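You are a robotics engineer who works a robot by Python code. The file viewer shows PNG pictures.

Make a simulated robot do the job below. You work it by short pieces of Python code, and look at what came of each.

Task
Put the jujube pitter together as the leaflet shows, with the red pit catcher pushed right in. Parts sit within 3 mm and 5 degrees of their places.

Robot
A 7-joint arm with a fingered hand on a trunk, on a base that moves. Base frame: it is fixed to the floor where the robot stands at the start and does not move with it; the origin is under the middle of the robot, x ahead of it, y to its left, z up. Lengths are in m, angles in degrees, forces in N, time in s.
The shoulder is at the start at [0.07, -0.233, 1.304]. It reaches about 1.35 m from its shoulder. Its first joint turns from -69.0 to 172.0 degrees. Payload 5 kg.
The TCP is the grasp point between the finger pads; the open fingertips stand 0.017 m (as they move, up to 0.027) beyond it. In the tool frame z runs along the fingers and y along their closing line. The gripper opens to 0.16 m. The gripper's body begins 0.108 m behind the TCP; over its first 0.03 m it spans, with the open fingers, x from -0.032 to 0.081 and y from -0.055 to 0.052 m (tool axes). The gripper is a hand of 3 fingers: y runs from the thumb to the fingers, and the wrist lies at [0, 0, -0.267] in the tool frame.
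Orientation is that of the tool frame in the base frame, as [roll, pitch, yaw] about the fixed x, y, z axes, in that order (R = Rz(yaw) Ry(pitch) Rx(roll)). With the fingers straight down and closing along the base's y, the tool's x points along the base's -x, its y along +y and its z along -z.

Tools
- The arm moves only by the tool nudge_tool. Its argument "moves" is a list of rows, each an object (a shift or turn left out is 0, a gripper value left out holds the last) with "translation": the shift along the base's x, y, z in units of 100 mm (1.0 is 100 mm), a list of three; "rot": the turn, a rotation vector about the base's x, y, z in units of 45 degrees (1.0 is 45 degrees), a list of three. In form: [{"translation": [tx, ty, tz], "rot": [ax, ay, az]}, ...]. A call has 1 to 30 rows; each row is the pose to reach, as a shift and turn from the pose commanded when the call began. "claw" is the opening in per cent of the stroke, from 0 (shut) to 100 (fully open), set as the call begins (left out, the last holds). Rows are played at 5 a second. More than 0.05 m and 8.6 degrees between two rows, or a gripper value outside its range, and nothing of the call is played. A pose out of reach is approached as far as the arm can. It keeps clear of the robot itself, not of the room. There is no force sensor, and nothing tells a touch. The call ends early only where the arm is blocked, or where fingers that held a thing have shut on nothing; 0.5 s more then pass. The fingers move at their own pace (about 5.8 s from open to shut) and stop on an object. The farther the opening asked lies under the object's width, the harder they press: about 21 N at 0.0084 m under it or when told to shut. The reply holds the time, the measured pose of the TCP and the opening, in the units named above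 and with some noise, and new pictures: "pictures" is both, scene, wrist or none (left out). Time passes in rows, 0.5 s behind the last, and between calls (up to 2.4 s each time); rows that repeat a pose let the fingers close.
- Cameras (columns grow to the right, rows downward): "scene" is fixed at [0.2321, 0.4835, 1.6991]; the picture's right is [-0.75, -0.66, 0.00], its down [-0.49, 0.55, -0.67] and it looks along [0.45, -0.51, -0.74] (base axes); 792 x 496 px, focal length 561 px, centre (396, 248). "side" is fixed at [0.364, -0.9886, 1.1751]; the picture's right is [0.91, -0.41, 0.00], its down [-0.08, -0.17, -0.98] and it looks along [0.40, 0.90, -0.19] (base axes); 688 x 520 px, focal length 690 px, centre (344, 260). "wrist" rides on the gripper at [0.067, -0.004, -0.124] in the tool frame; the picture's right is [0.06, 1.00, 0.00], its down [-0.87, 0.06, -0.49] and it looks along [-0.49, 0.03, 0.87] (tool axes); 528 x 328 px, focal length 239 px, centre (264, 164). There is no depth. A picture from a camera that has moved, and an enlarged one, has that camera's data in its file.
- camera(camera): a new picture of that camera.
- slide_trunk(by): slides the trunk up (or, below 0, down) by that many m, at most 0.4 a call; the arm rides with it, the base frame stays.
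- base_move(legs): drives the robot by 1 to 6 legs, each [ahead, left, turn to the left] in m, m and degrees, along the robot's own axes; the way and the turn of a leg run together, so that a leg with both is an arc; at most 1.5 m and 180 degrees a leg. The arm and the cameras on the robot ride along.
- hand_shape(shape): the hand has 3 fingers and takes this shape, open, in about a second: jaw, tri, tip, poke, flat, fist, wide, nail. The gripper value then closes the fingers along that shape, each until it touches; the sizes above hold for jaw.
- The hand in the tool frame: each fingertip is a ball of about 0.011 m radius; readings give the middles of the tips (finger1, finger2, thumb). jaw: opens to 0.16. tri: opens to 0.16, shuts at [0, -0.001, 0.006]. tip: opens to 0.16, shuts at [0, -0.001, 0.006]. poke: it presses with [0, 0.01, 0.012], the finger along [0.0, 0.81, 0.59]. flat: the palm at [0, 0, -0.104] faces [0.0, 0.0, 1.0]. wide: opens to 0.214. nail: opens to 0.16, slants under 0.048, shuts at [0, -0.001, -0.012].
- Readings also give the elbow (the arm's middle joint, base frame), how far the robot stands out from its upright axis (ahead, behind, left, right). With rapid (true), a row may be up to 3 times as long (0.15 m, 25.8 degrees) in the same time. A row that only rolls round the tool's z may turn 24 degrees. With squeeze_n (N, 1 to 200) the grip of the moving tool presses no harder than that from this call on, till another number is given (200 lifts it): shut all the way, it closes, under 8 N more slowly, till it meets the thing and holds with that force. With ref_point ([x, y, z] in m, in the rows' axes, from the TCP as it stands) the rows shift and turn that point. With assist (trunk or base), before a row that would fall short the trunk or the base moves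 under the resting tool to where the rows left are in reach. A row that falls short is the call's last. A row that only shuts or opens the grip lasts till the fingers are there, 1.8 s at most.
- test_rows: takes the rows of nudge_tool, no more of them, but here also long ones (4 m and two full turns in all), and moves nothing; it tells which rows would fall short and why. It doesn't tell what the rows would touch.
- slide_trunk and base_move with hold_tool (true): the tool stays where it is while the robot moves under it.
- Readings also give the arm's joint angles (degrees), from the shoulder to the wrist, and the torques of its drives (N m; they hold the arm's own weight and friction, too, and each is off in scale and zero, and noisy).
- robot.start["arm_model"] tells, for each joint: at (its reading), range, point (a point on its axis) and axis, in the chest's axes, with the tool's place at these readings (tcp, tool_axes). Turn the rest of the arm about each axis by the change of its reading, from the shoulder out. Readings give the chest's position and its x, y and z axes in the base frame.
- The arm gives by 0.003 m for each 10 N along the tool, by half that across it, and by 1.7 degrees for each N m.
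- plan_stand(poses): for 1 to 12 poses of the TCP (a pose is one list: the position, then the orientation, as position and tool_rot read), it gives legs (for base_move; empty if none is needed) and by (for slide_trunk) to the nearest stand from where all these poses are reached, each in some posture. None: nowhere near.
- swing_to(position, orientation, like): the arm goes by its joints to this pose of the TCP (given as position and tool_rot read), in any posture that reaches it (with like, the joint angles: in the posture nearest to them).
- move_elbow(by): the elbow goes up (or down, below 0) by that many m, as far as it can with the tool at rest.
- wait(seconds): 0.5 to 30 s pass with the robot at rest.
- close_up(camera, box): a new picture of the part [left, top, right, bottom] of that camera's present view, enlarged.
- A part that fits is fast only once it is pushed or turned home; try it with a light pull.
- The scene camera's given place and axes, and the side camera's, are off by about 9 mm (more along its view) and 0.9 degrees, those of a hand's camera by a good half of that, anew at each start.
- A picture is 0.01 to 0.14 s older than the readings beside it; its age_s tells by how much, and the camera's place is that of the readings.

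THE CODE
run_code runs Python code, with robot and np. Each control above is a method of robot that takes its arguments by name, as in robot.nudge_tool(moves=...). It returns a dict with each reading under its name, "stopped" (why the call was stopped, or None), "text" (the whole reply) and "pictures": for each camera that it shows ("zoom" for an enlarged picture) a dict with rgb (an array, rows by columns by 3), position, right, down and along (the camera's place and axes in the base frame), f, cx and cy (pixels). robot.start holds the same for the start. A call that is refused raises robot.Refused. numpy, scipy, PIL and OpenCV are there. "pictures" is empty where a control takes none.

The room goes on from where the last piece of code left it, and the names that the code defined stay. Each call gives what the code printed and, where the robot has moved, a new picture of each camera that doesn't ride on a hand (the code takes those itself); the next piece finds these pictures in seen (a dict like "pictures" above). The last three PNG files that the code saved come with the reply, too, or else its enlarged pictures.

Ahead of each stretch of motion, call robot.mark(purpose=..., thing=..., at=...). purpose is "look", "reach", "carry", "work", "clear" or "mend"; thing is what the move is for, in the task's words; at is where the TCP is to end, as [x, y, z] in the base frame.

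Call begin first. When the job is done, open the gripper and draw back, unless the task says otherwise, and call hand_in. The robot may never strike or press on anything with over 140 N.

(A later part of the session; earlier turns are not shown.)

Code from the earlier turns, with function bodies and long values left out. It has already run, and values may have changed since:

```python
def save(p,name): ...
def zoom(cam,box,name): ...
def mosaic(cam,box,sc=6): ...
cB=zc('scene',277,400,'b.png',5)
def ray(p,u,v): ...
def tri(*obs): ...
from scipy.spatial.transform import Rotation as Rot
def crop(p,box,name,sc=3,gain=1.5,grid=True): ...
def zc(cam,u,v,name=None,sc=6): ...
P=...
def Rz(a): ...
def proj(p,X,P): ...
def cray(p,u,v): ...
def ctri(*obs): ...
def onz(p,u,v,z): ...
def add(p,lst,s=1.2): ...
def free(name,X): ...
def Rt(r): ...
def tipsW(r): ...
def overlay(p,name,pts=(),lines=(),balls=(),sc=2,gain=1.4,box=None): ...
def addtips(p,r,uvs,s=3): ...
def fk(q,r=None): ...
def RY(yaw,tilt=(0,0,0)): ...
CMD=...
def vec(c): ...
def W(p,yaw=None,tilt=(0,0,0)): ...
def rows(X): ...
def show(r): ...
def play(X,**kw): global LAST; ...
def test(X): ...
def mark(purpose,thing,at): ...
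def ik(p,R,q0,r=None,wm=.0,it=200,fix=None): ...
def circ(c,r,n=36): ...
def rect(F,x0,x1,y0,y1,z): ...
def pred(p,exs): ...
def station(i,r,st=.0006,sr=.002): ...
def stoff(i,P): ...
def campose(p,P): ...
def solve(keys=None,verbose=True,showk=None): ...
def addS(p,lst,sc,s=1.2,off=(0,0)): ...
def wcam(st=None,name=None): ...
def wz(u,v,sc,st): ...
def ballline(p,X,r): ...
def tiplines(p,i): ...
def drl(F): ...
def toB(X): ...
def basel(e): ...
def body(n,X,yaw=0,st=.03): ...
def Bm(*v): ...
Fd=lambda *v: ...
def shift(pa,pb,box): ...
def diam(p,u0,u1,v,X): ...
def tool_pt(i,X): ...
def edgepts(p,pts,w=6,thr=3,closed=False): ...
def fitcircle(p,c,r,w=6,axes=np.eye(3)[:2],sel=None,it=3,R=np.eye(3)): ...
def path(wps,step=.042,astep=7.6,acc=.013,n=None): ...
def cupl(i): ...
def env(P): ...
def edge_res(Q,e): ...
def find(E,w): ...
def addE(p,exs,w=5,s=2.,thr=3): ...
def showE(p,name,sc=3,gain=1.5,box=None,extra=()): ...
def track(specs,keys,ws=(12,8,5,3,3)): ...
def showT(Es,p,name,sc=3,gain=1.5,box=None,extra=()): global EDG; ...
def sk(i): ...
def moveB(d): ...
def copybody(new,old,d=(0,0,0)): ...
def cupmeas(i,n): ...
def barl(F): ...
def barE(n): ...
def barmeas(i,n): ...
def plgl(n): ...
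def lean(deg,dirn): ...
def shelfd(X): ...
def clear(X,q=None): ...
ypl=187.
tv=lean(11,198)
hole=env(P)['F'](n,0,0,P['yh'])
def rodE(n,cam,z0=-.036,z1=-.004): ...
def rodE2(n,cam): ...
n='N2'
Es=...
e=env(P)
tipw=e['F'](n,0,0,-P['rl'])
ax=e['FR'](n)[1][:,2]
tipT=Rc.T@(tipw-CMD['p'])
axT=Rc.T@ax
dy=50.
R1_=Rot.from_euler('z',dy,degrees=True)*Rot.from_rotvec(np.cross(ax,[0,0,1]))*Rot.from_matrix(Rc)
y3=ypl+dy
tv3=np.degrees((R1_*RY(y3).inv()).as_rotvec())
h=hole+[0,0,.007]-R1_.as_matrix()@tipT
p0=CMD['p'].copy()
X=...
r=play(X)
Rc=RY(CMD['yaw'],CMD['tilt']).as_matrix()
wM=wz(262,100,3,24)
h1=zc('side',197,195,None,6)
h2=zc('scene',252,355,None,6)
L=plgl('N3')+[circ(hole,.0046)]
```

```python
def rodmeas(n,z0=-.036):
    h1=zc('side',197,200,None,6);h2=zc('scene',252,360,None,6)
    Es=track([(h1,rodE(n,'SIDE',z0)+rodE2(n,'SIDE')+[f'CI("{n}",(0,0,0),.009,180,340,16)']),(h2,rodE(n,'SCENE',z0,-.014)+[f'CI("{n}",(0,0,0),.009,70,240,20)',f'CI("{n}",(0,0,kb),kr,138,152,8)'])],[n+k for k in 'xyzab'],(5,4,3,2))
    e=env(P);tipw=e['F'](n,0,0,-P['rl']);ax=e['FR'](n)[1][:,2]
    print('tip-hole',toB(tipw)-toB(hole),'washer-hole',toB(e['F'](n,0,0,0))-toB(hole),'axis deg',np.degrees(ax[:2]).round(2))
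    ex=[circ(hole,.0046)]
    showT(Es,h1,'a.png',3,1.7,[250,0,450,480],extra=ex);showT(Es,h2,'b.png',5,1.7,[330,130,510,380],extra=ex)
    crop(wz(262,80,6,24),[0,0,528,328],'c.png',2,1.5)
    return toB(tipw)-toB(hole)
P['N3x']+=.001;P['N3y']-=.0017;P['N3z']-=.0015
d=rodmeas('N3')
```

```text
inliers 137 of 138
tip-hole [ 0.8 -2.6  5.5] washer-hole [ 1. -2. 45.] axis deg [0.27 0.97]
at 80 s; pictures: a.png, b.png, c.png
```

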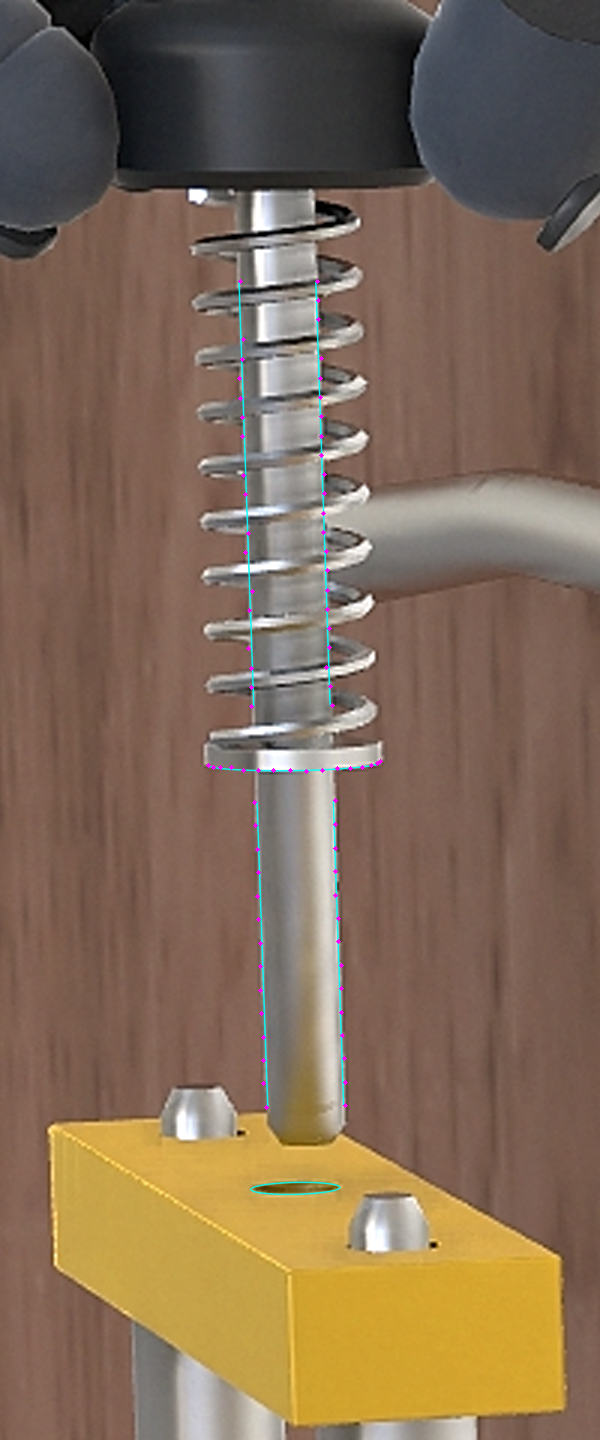

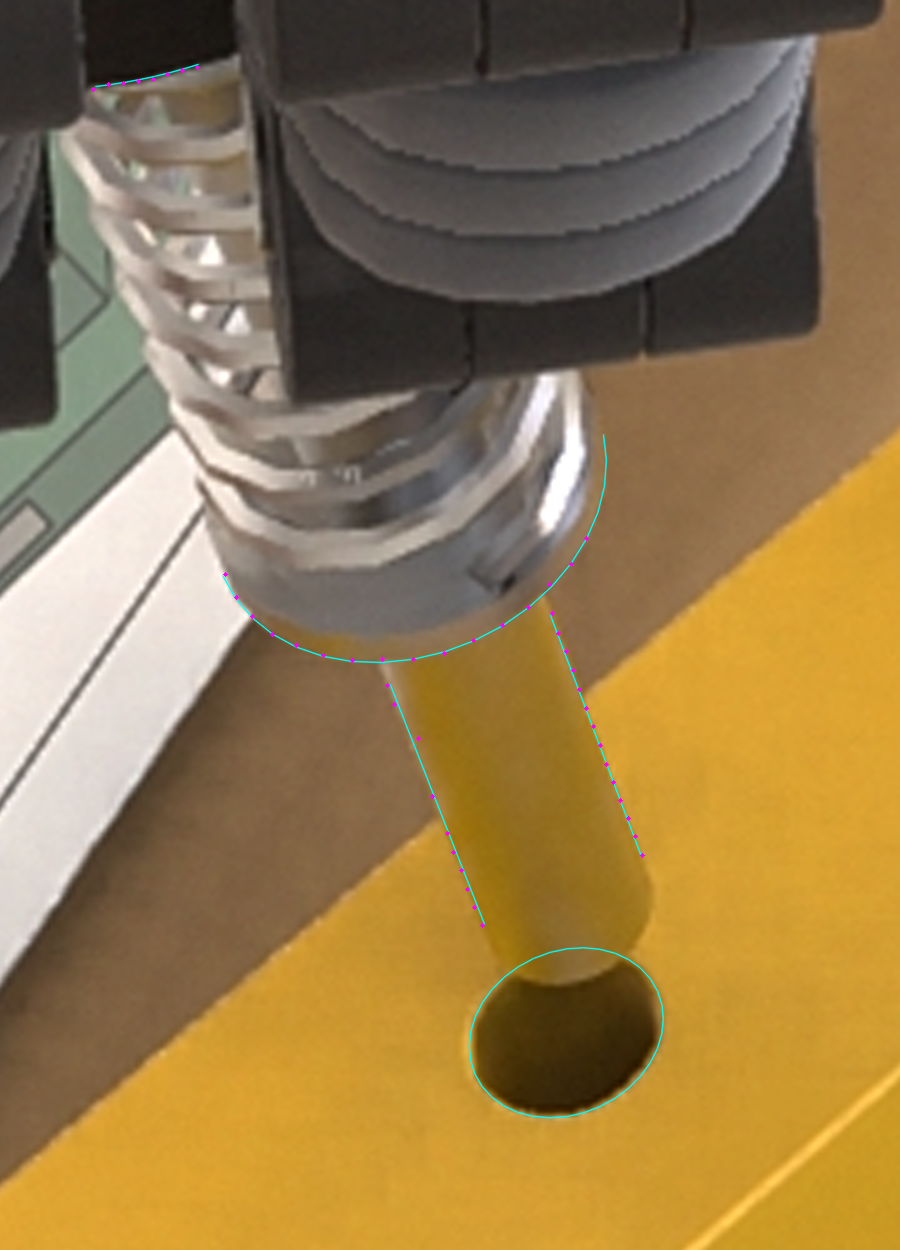

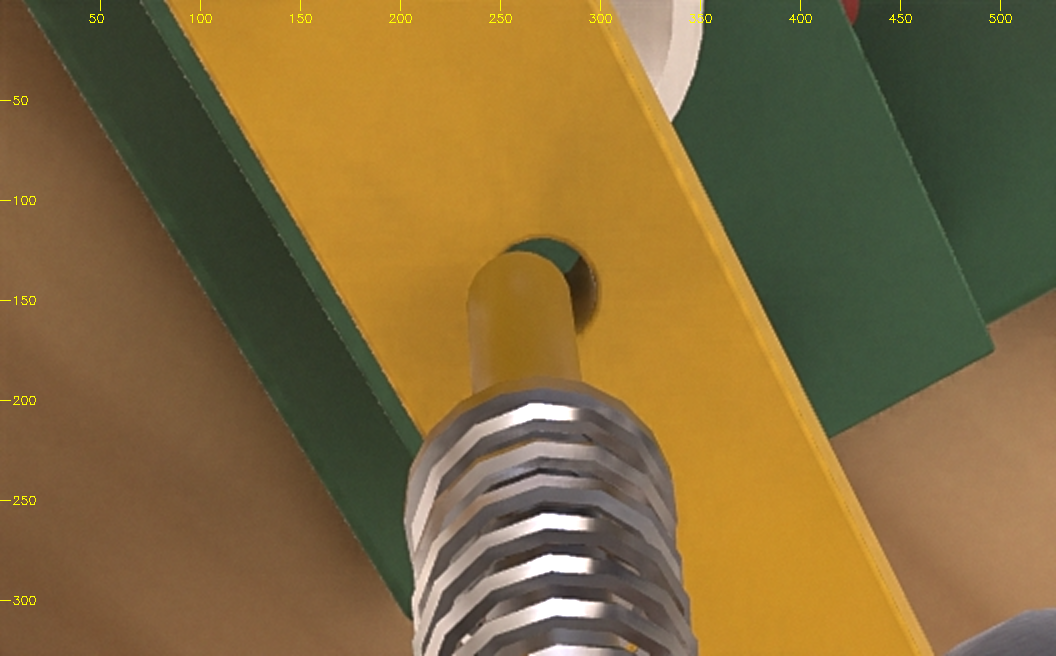

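```python
def WB(d): return W(moveB(d),CMD['yaw'],CMD['tilt'])
r=play([WB([-.55,1.8,-1.7]),WB([-.8,2.6,-3.8])])
copybody('N4','N3',(-.0008,.0026,-.0038));d=rodmeas('N4')
```

```text
{'stopped': None, 't': 81.0, 'position': [0.6554, 0.3061, 1.1046], 'tool_rot': [177.4, 9.8, -123.2], 'width': 0.0268, 'fingertips': [[0.0152, 0.0238, 0.0064], [-0.015, 0.0228, 0.0069], [-0.0007, -0.0242, 0.0036]], 'joint angles': [115.9, -2.3, -101.7, 95.4, -65.2, 19.6, 44.9], 'joint torques': [43.07, 9.95, 19.41, -6.14, 0.91, -0.23, 0.17], 'elbow': [0.5782, -0.1747, 1.5428], 'trunk travel left (down, up)': [-0.694, 0.246]}
err mm [ 0.3 -1.2 -1.2] deg [-0.02  0.1   0.09]
inliers 128 of 131
tip-hole [-1.1 -0.2  3.3] washer-hole [-1.   0.4 42.8] axis deg [0.19 0.86]
at 81 s; pictures: scene, side, a.png, b.png, c.png
```

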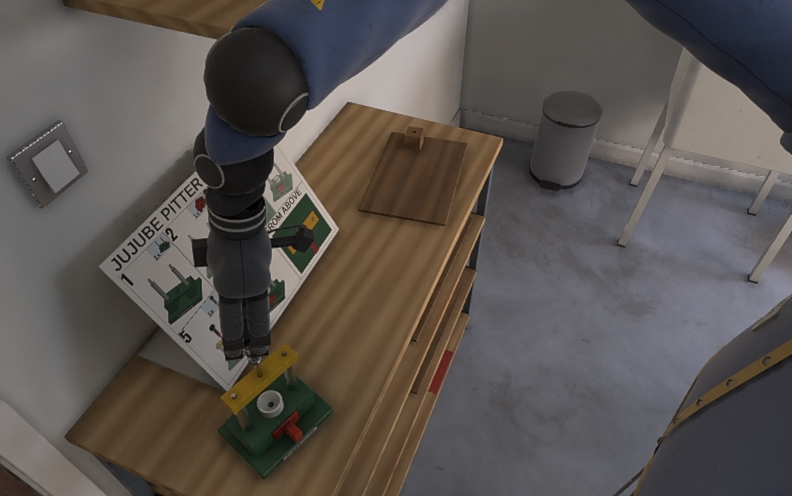

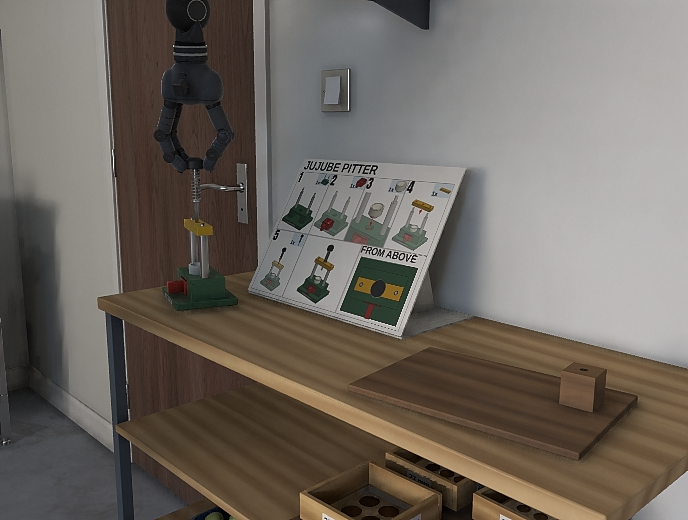

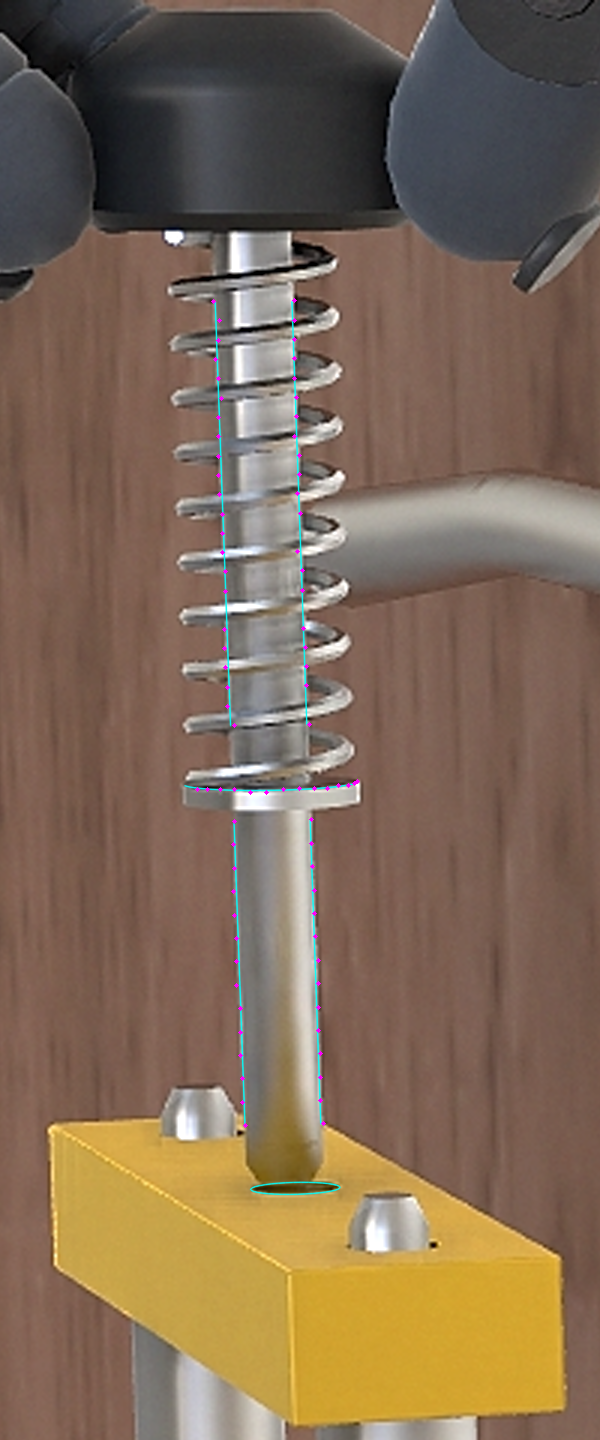

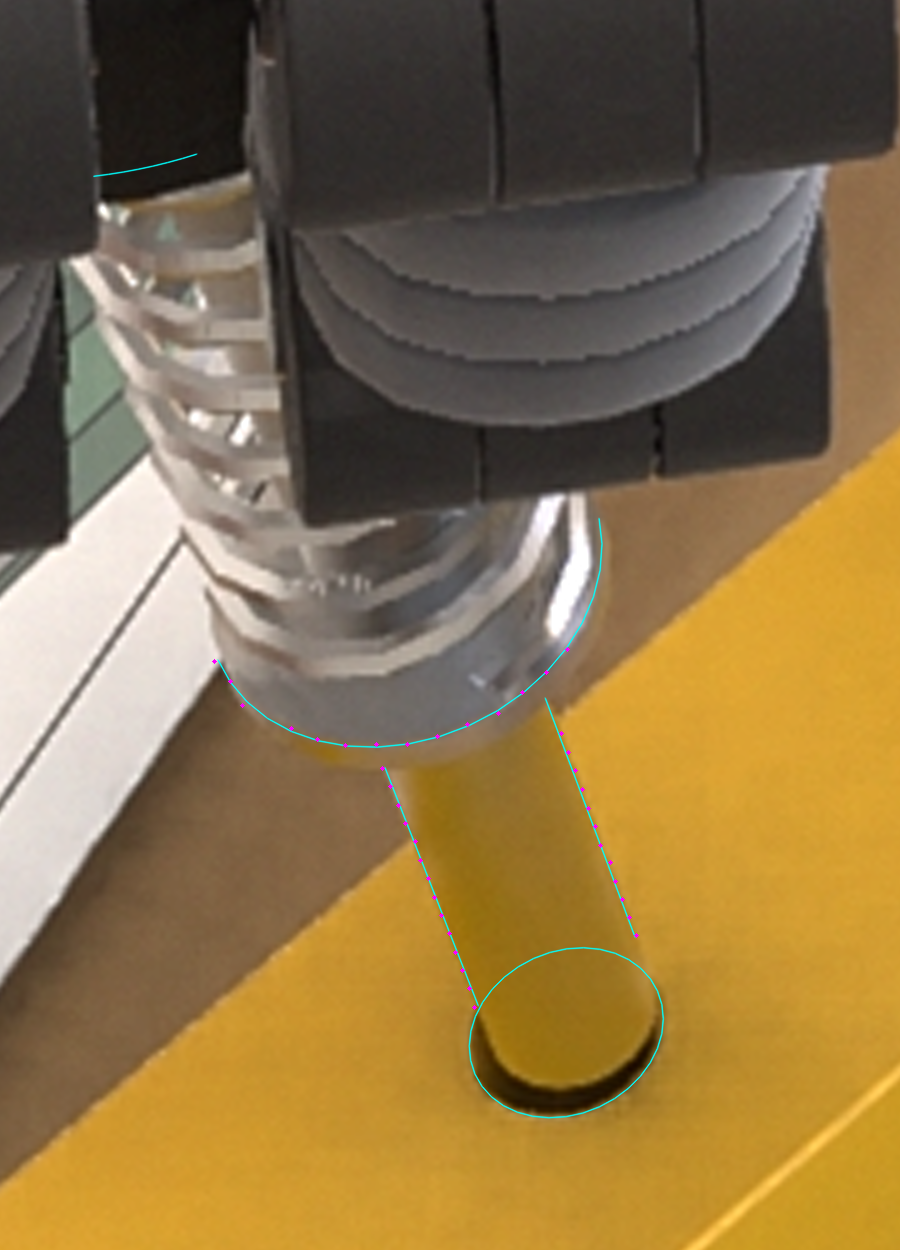

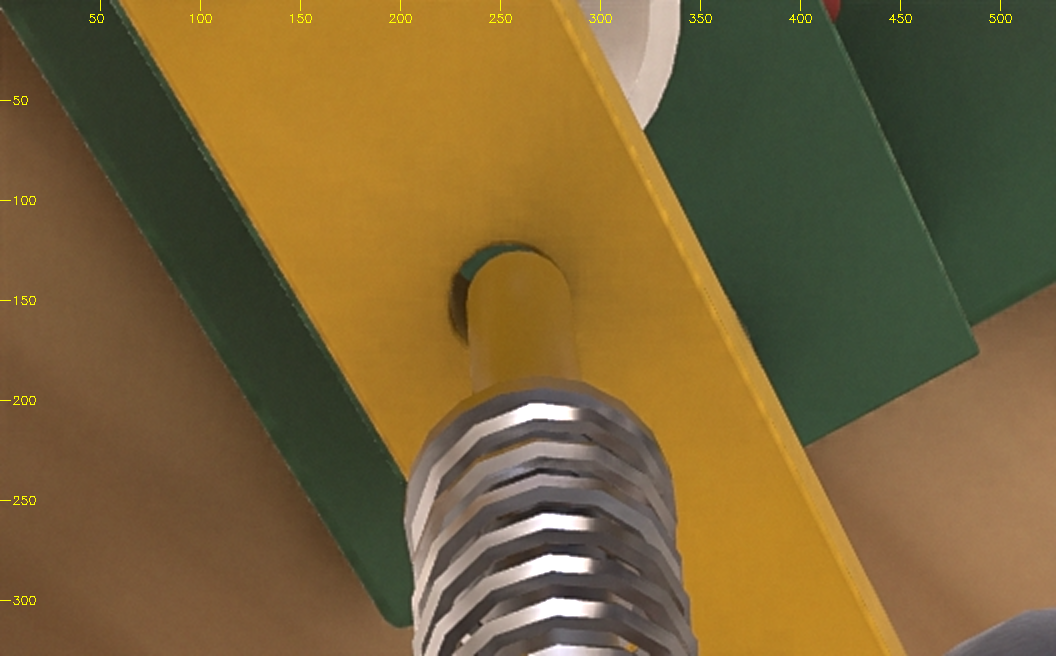

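```python
r=play([WB([.75,.2,-.4]),WB([.8,.2,-2]),WB([.8,.15,-4.5]),WB([.8,.1,-8])])
copybody('N5','N4',(.0008,.0001,-.0101));d=rodmeas('N5',-.027)
```

```text
{'stopped': None, 't': 82.1, 'position': [0.6556, 0.308, 1.096], 'tool_rot': [177.4, 9.8, -123.2], 'width': 0.0268, 'fingertips': [[0.0152, 0.0238, 0.0064], [-0.015, 0.0228, 0.0069], [-0.0007, -0.0242, 0.0036]], 'joint angles': [115.4, -2.5, -102.0, 95.3, -65.0, 19.1, 44.8], 'joint torques': [43.47, 9.22, 20.46, -5.89, 1.01, -0.19, 0.09], 'elbow': [0.5788, -0.1711, 1.5369], 'trunk travel left (down, up)': [-0.694, 0.246]}
err mm [-0.3  0.6 -1.8] deg [-0.02  0.1   0.09]
inliers 138 of 143
tip-hole [-0.5  0.4 -5.8] washer-hole [-0.4  1.1 33.6] axis deg [0.07 1.01]
at 82 s; pictures: scene, side, a.png, b.png, c.png
```

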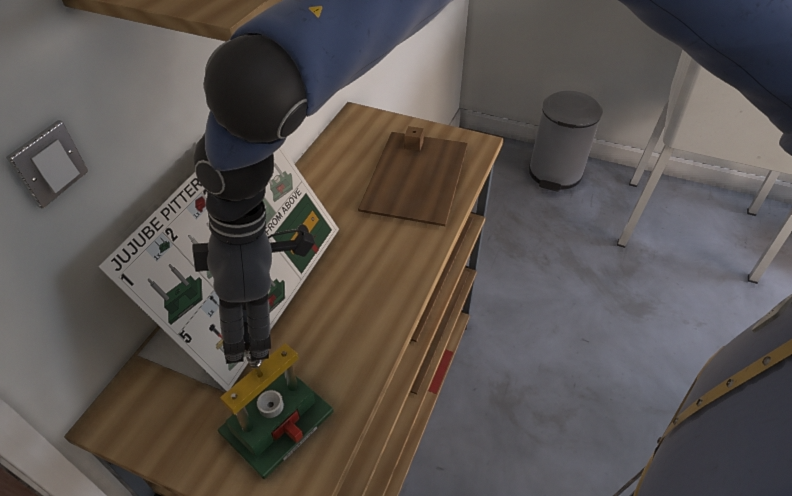

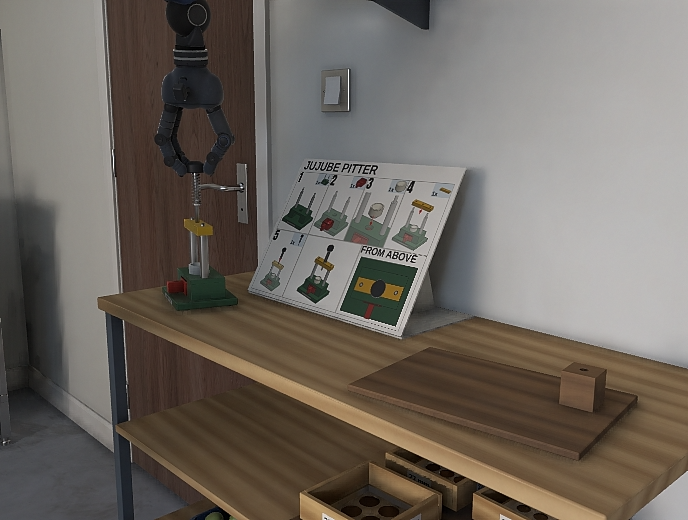

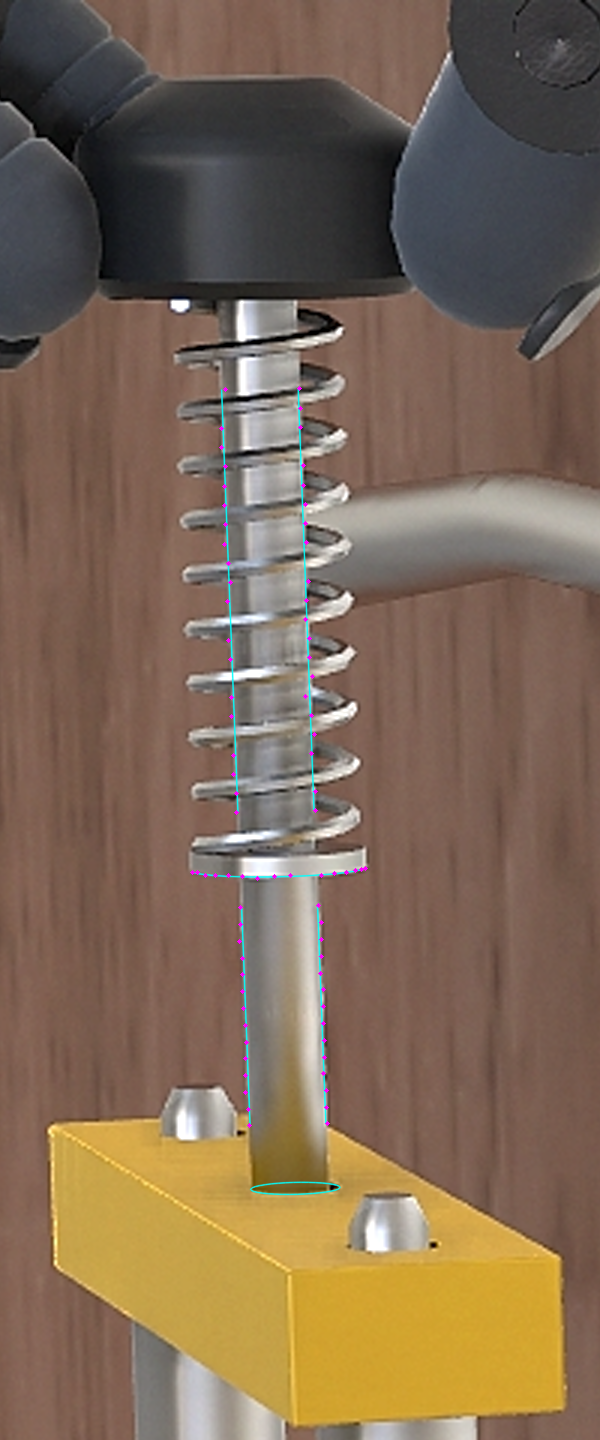

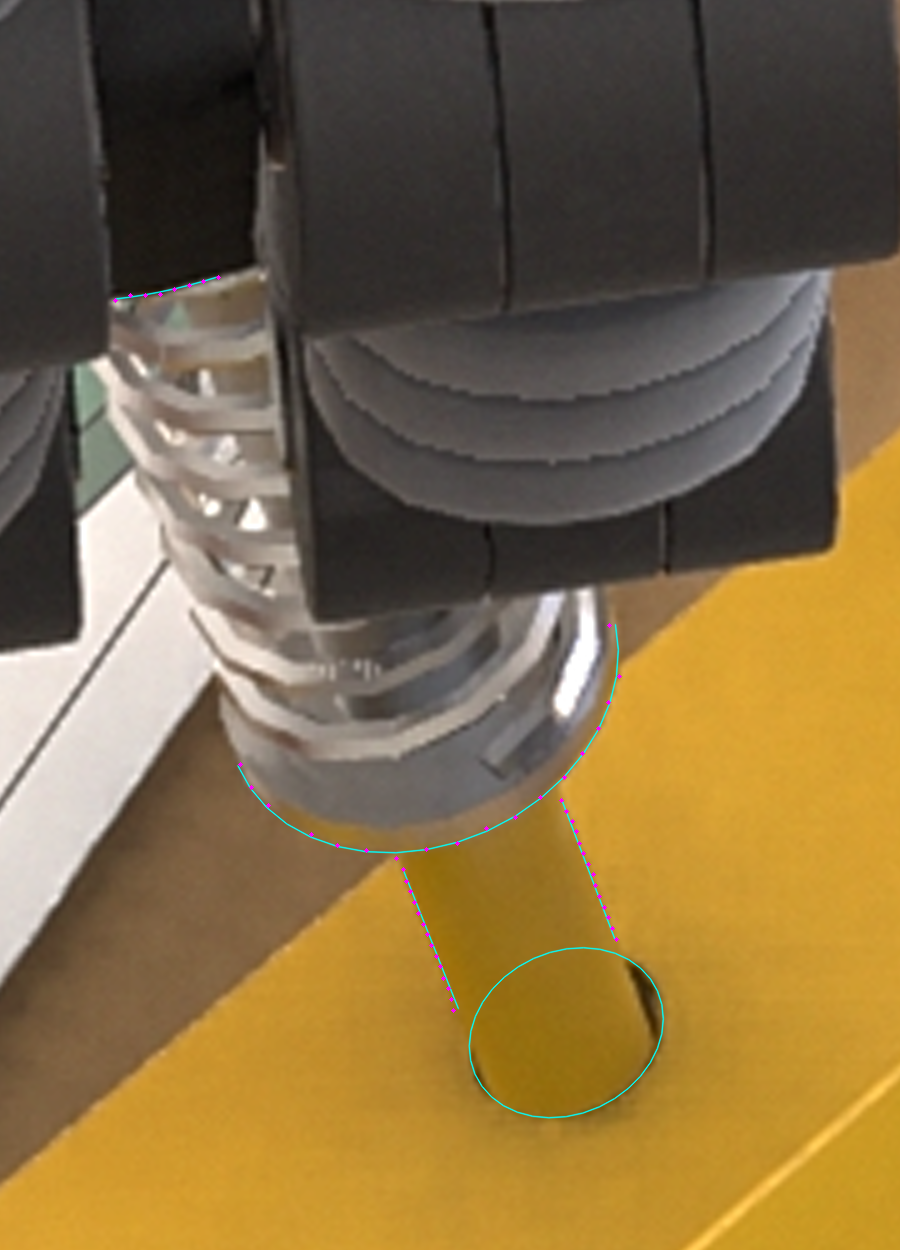

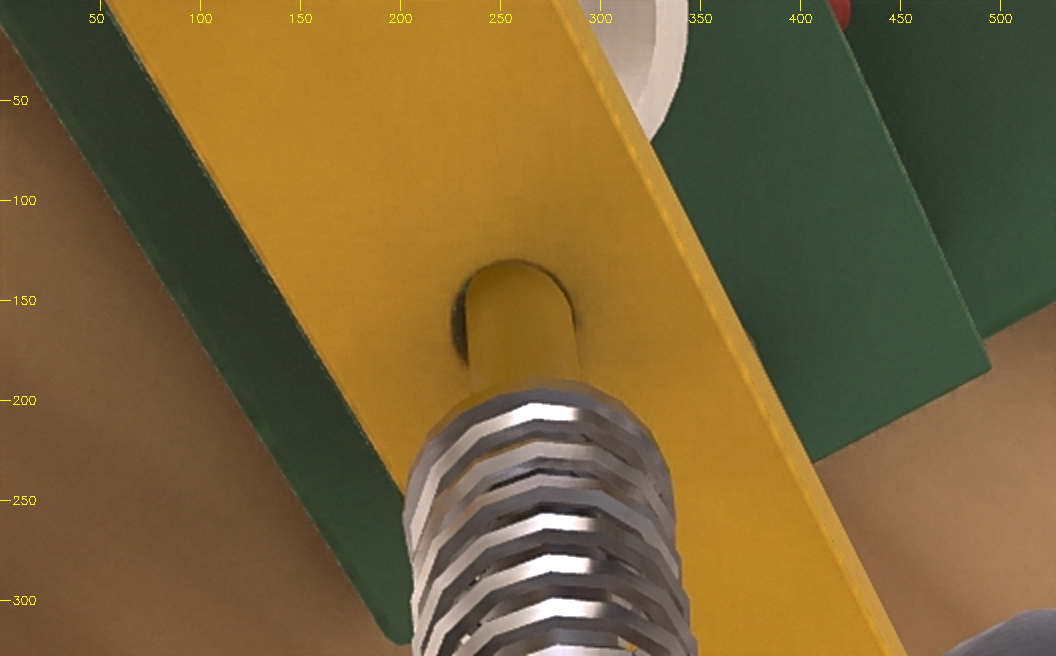

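```python
r=play([WB([.45,-.45+.02*z,z]) for z in (-3,-9,-16,-23,-29,-32.5,-33.8)])
copybody('N6','N5',(.0004,-.0011,-.0336))
h1=zc('side',198,222,None,5.5);h2=zc('scene',255,370,None,6)
L=plgl('N6')
overlay(h1,'a.png',lines=L,gain=1.7);overlay(h2,'b.png',lines=L[:1],gain=1.7)
```

```text
{'stopped': None, 't': 83.8, 'position': [0.6557, 0.3056, 1.064], 'tool_rot': [177.4, 9.8, -123.2], 'width': 0.0267, 'fingertips': [[0.0152, 0.0238, 0.0064], [-0.015, 0.0228, 0.0069], [-0.0007, -0.0242, 0.0036]], 'joint angles': [113.5, -2.5, -103.7, 96.1, -63.5, 16.7, 45.1], 'joint torques': [42.34, 8.15, 17.29, -5.59, 0.64, -0.17, 0.05], 'elbow': [0.5854, -0.1728, 1.5199], 'trunk travel left (down, up)': [-0.694, 0.246]}
err mm [-0.6 -0.6  0. ] deg [-0.02  0.1   0.09]
at 84 s; pictures: scene, side, a.png, b.png
```

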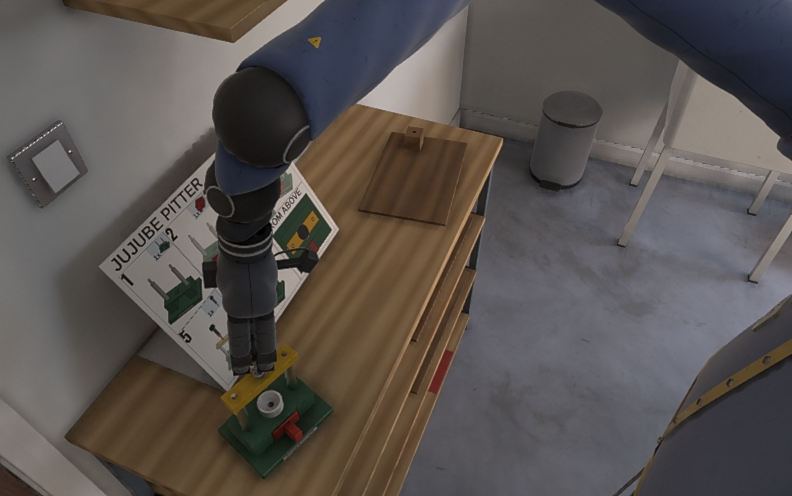

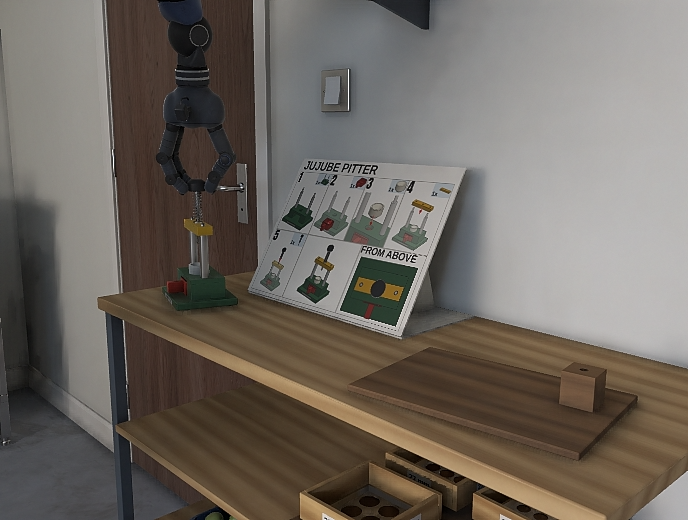

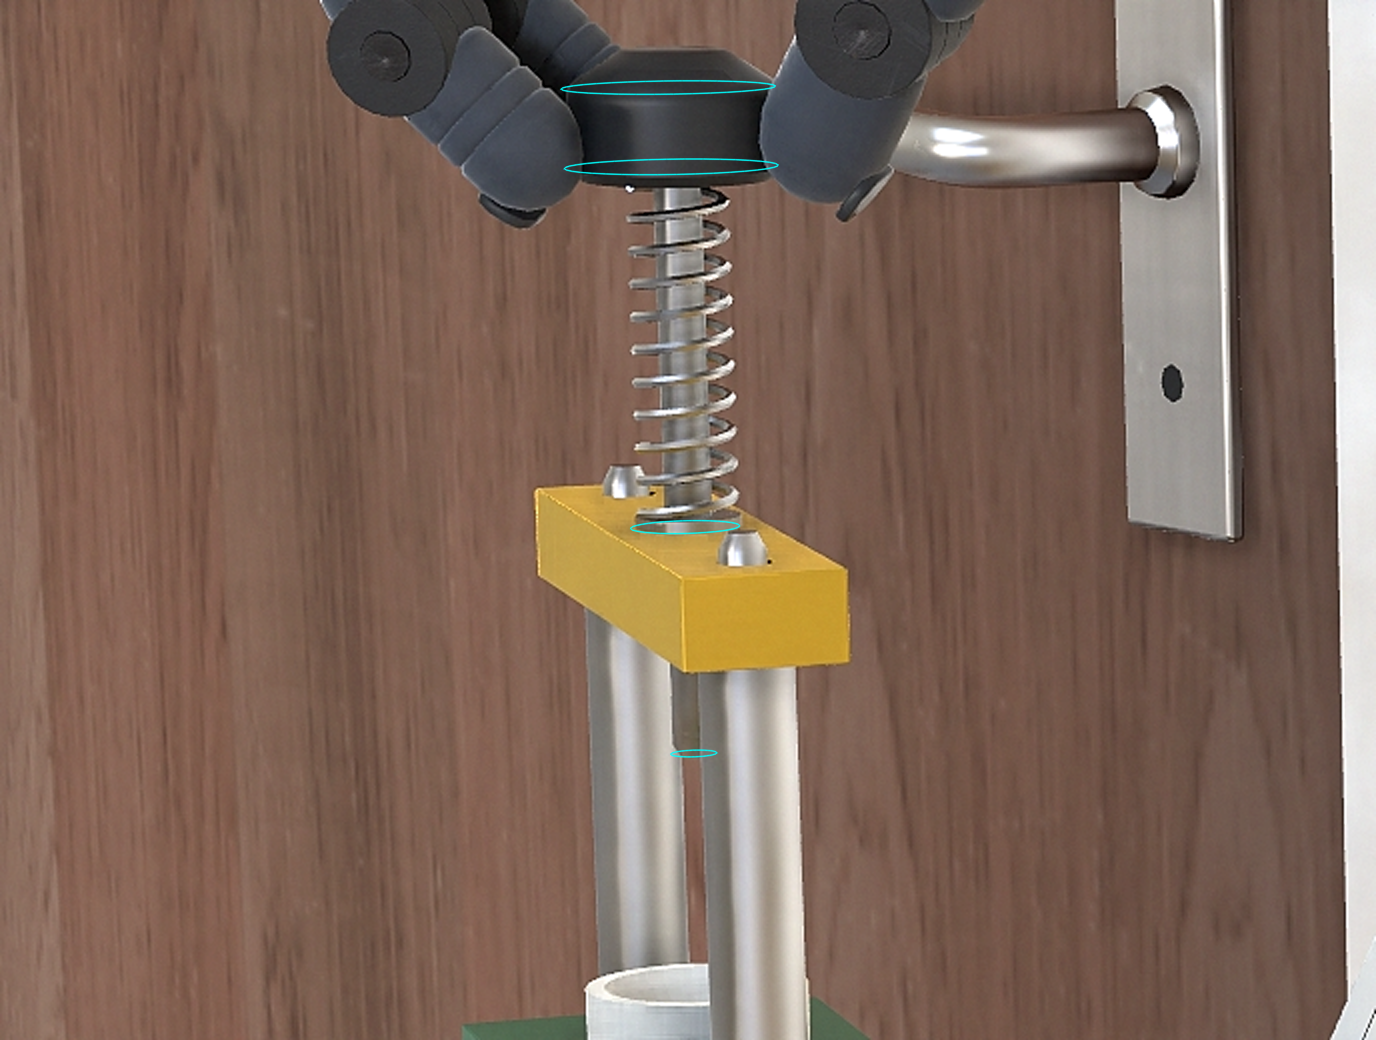

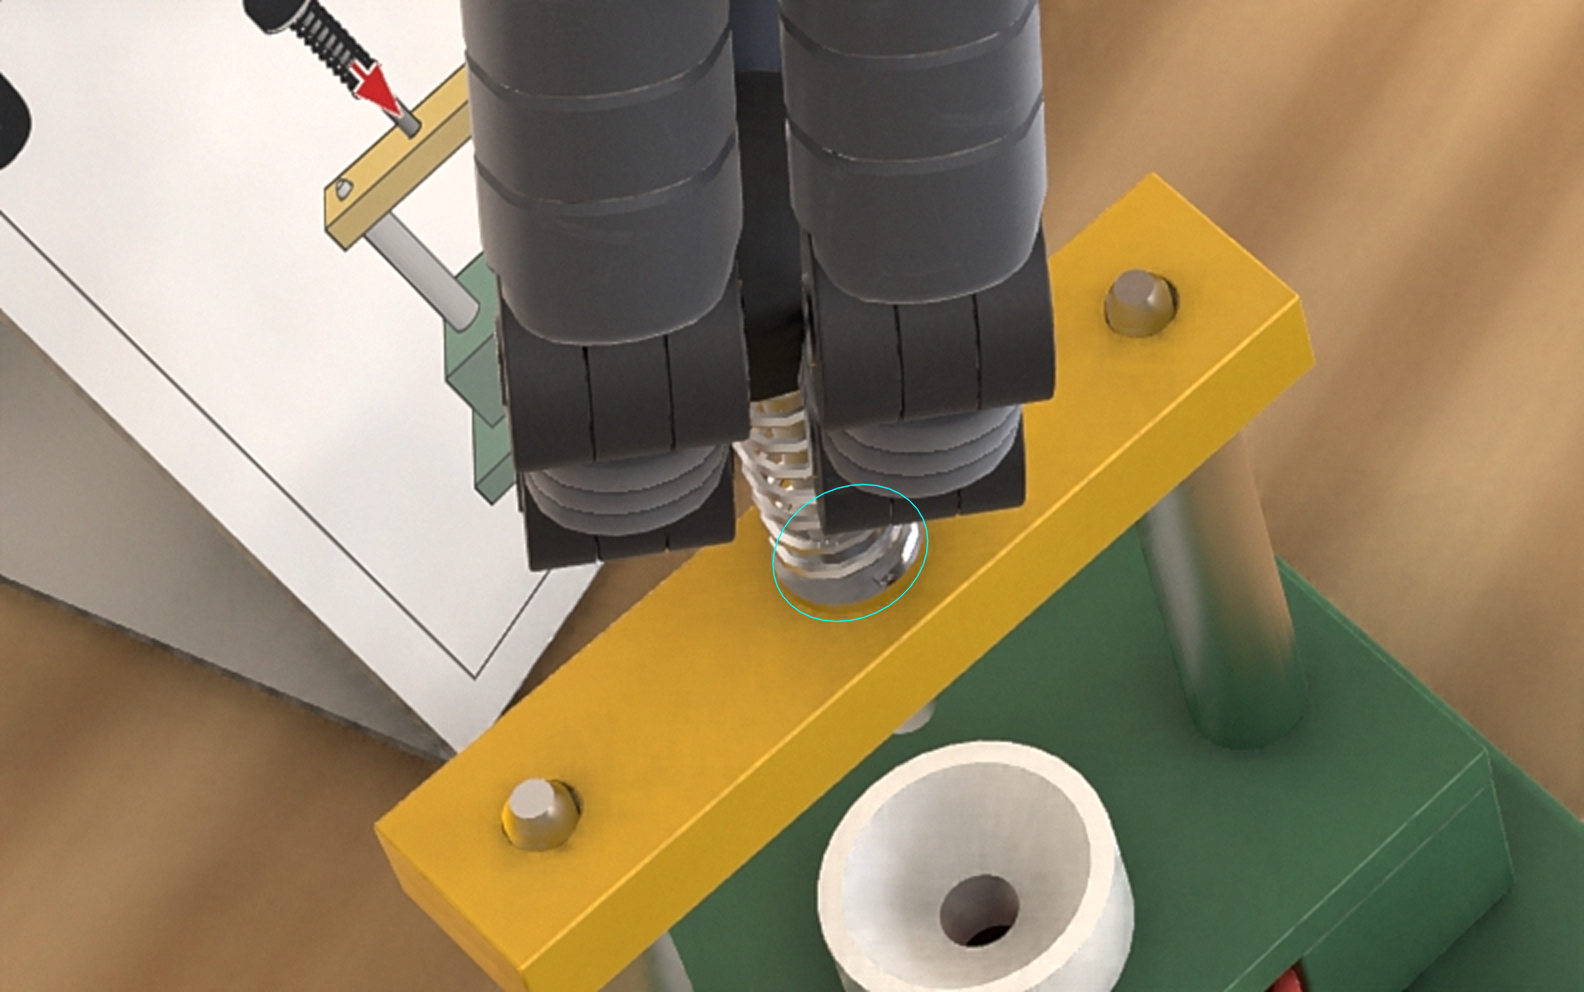

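```python
p0=CMD['p'].copy();end=p0+[-.12,-.17,.07]
mark('clear','plunger',end)
X=np.vstack([vec(CMD)]*3+[path([W(p0+[-.005,-.01,.06],y3,tv3),W(end,y3,tv3)],acc=.011)])
test(X)
r=play(X,claw=65)
f1=zc('side',198,247,None,3.7);f2=zc('scene',275,405,None,3.3)
n='N6'
g1=zc('side',198,222,None,6);g2=zc('scene',255,370,None,6)
Es=track([(g1,rodE2(n,'SIDE')+[f'CI("{n}",(0,0,0),.009,180,290,12)',f'SI("{n}",(0,0,.064),(0,0,.074),kr,SIDE,8)',f'SI("{n}",(0,0,.064),(0,0,.074),-kr,SIDE,8)']),(g2,[f'CI("{n}",(0,0,kb),kr,80,235,25)',f'CI("{n}",(0,0,kc),kr,260,420,25)',f'CI("{n}",(0,0,.002),.009,90,220,16)'])],[n+k for k in 'xyzab'],(10,6,4,3,2))
e=env(P);print('plunger washer vs hole',toB(e['F'](n,0,0,0))-toB(hole),'knob',toB(e['F'](n,0,0,.07)),'tilt',np.degrees(e['FR'](n)[1][:2,2]).round(2))
L=basel(e)[:2]+drl(Fd)[1:]+[circ(e['B'](0,0,.0171),.019)]+barl(lambda *v:e['F']('H4',*v))[:1]+plgl(n)[:3]
overlay(f1,'a.png',gain=1.7);overlay(f2,'b.png',lines=L,gain=1.7);showT(Es,g1,'c.png',2,1.6)
print('base shift px',shift(cB,zc('scene',277,400,None,5),[560,200,700,420]))
```

```text
every row is in reach
fingertips at the last pose, as now bent (base frame): [[0.508, 0.138, 1.127], [0.525, 0.162, 1.132], [0.556, 0.124, 1.129]]
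{'stopped': None, 't': 88.2, 'position': [0.5363, 0.138, 1.1353], 'tool_rot': [177.4, 9.9, -123.2], 'width': 0.1004, 'fingertips': [[0.0156, 0.062, 0.0063], [-0.0156, 0.0619, 0.0068], [0.0005, -0.0628, 0.0052]], 'joint angles': [119.9, 14.9, -96.8, 123.9, -66.1, 17.6, 56.5], 'joint torques': [37.25, 2.63, 17.03, -6.19, 0.71, -0.12, 0.0], 'elbow': [0.5529, -0.3416, 1.5706], 'trunk travel left (down, up)': [-0.694, 0.246]}
err mm [-0.   1.8  1.3] deg [0.07 0.04 0.09]
inliers 112 of 120
plunger washer vs hole [ 0.6 -0.5  0. ] knob [  0.7  -0.4 167.4] tilt [-0.07  0.12]
base shift px [0.01 0.12]
at 88 s; pictures: scene, side, a.png, b.png, c.png
```

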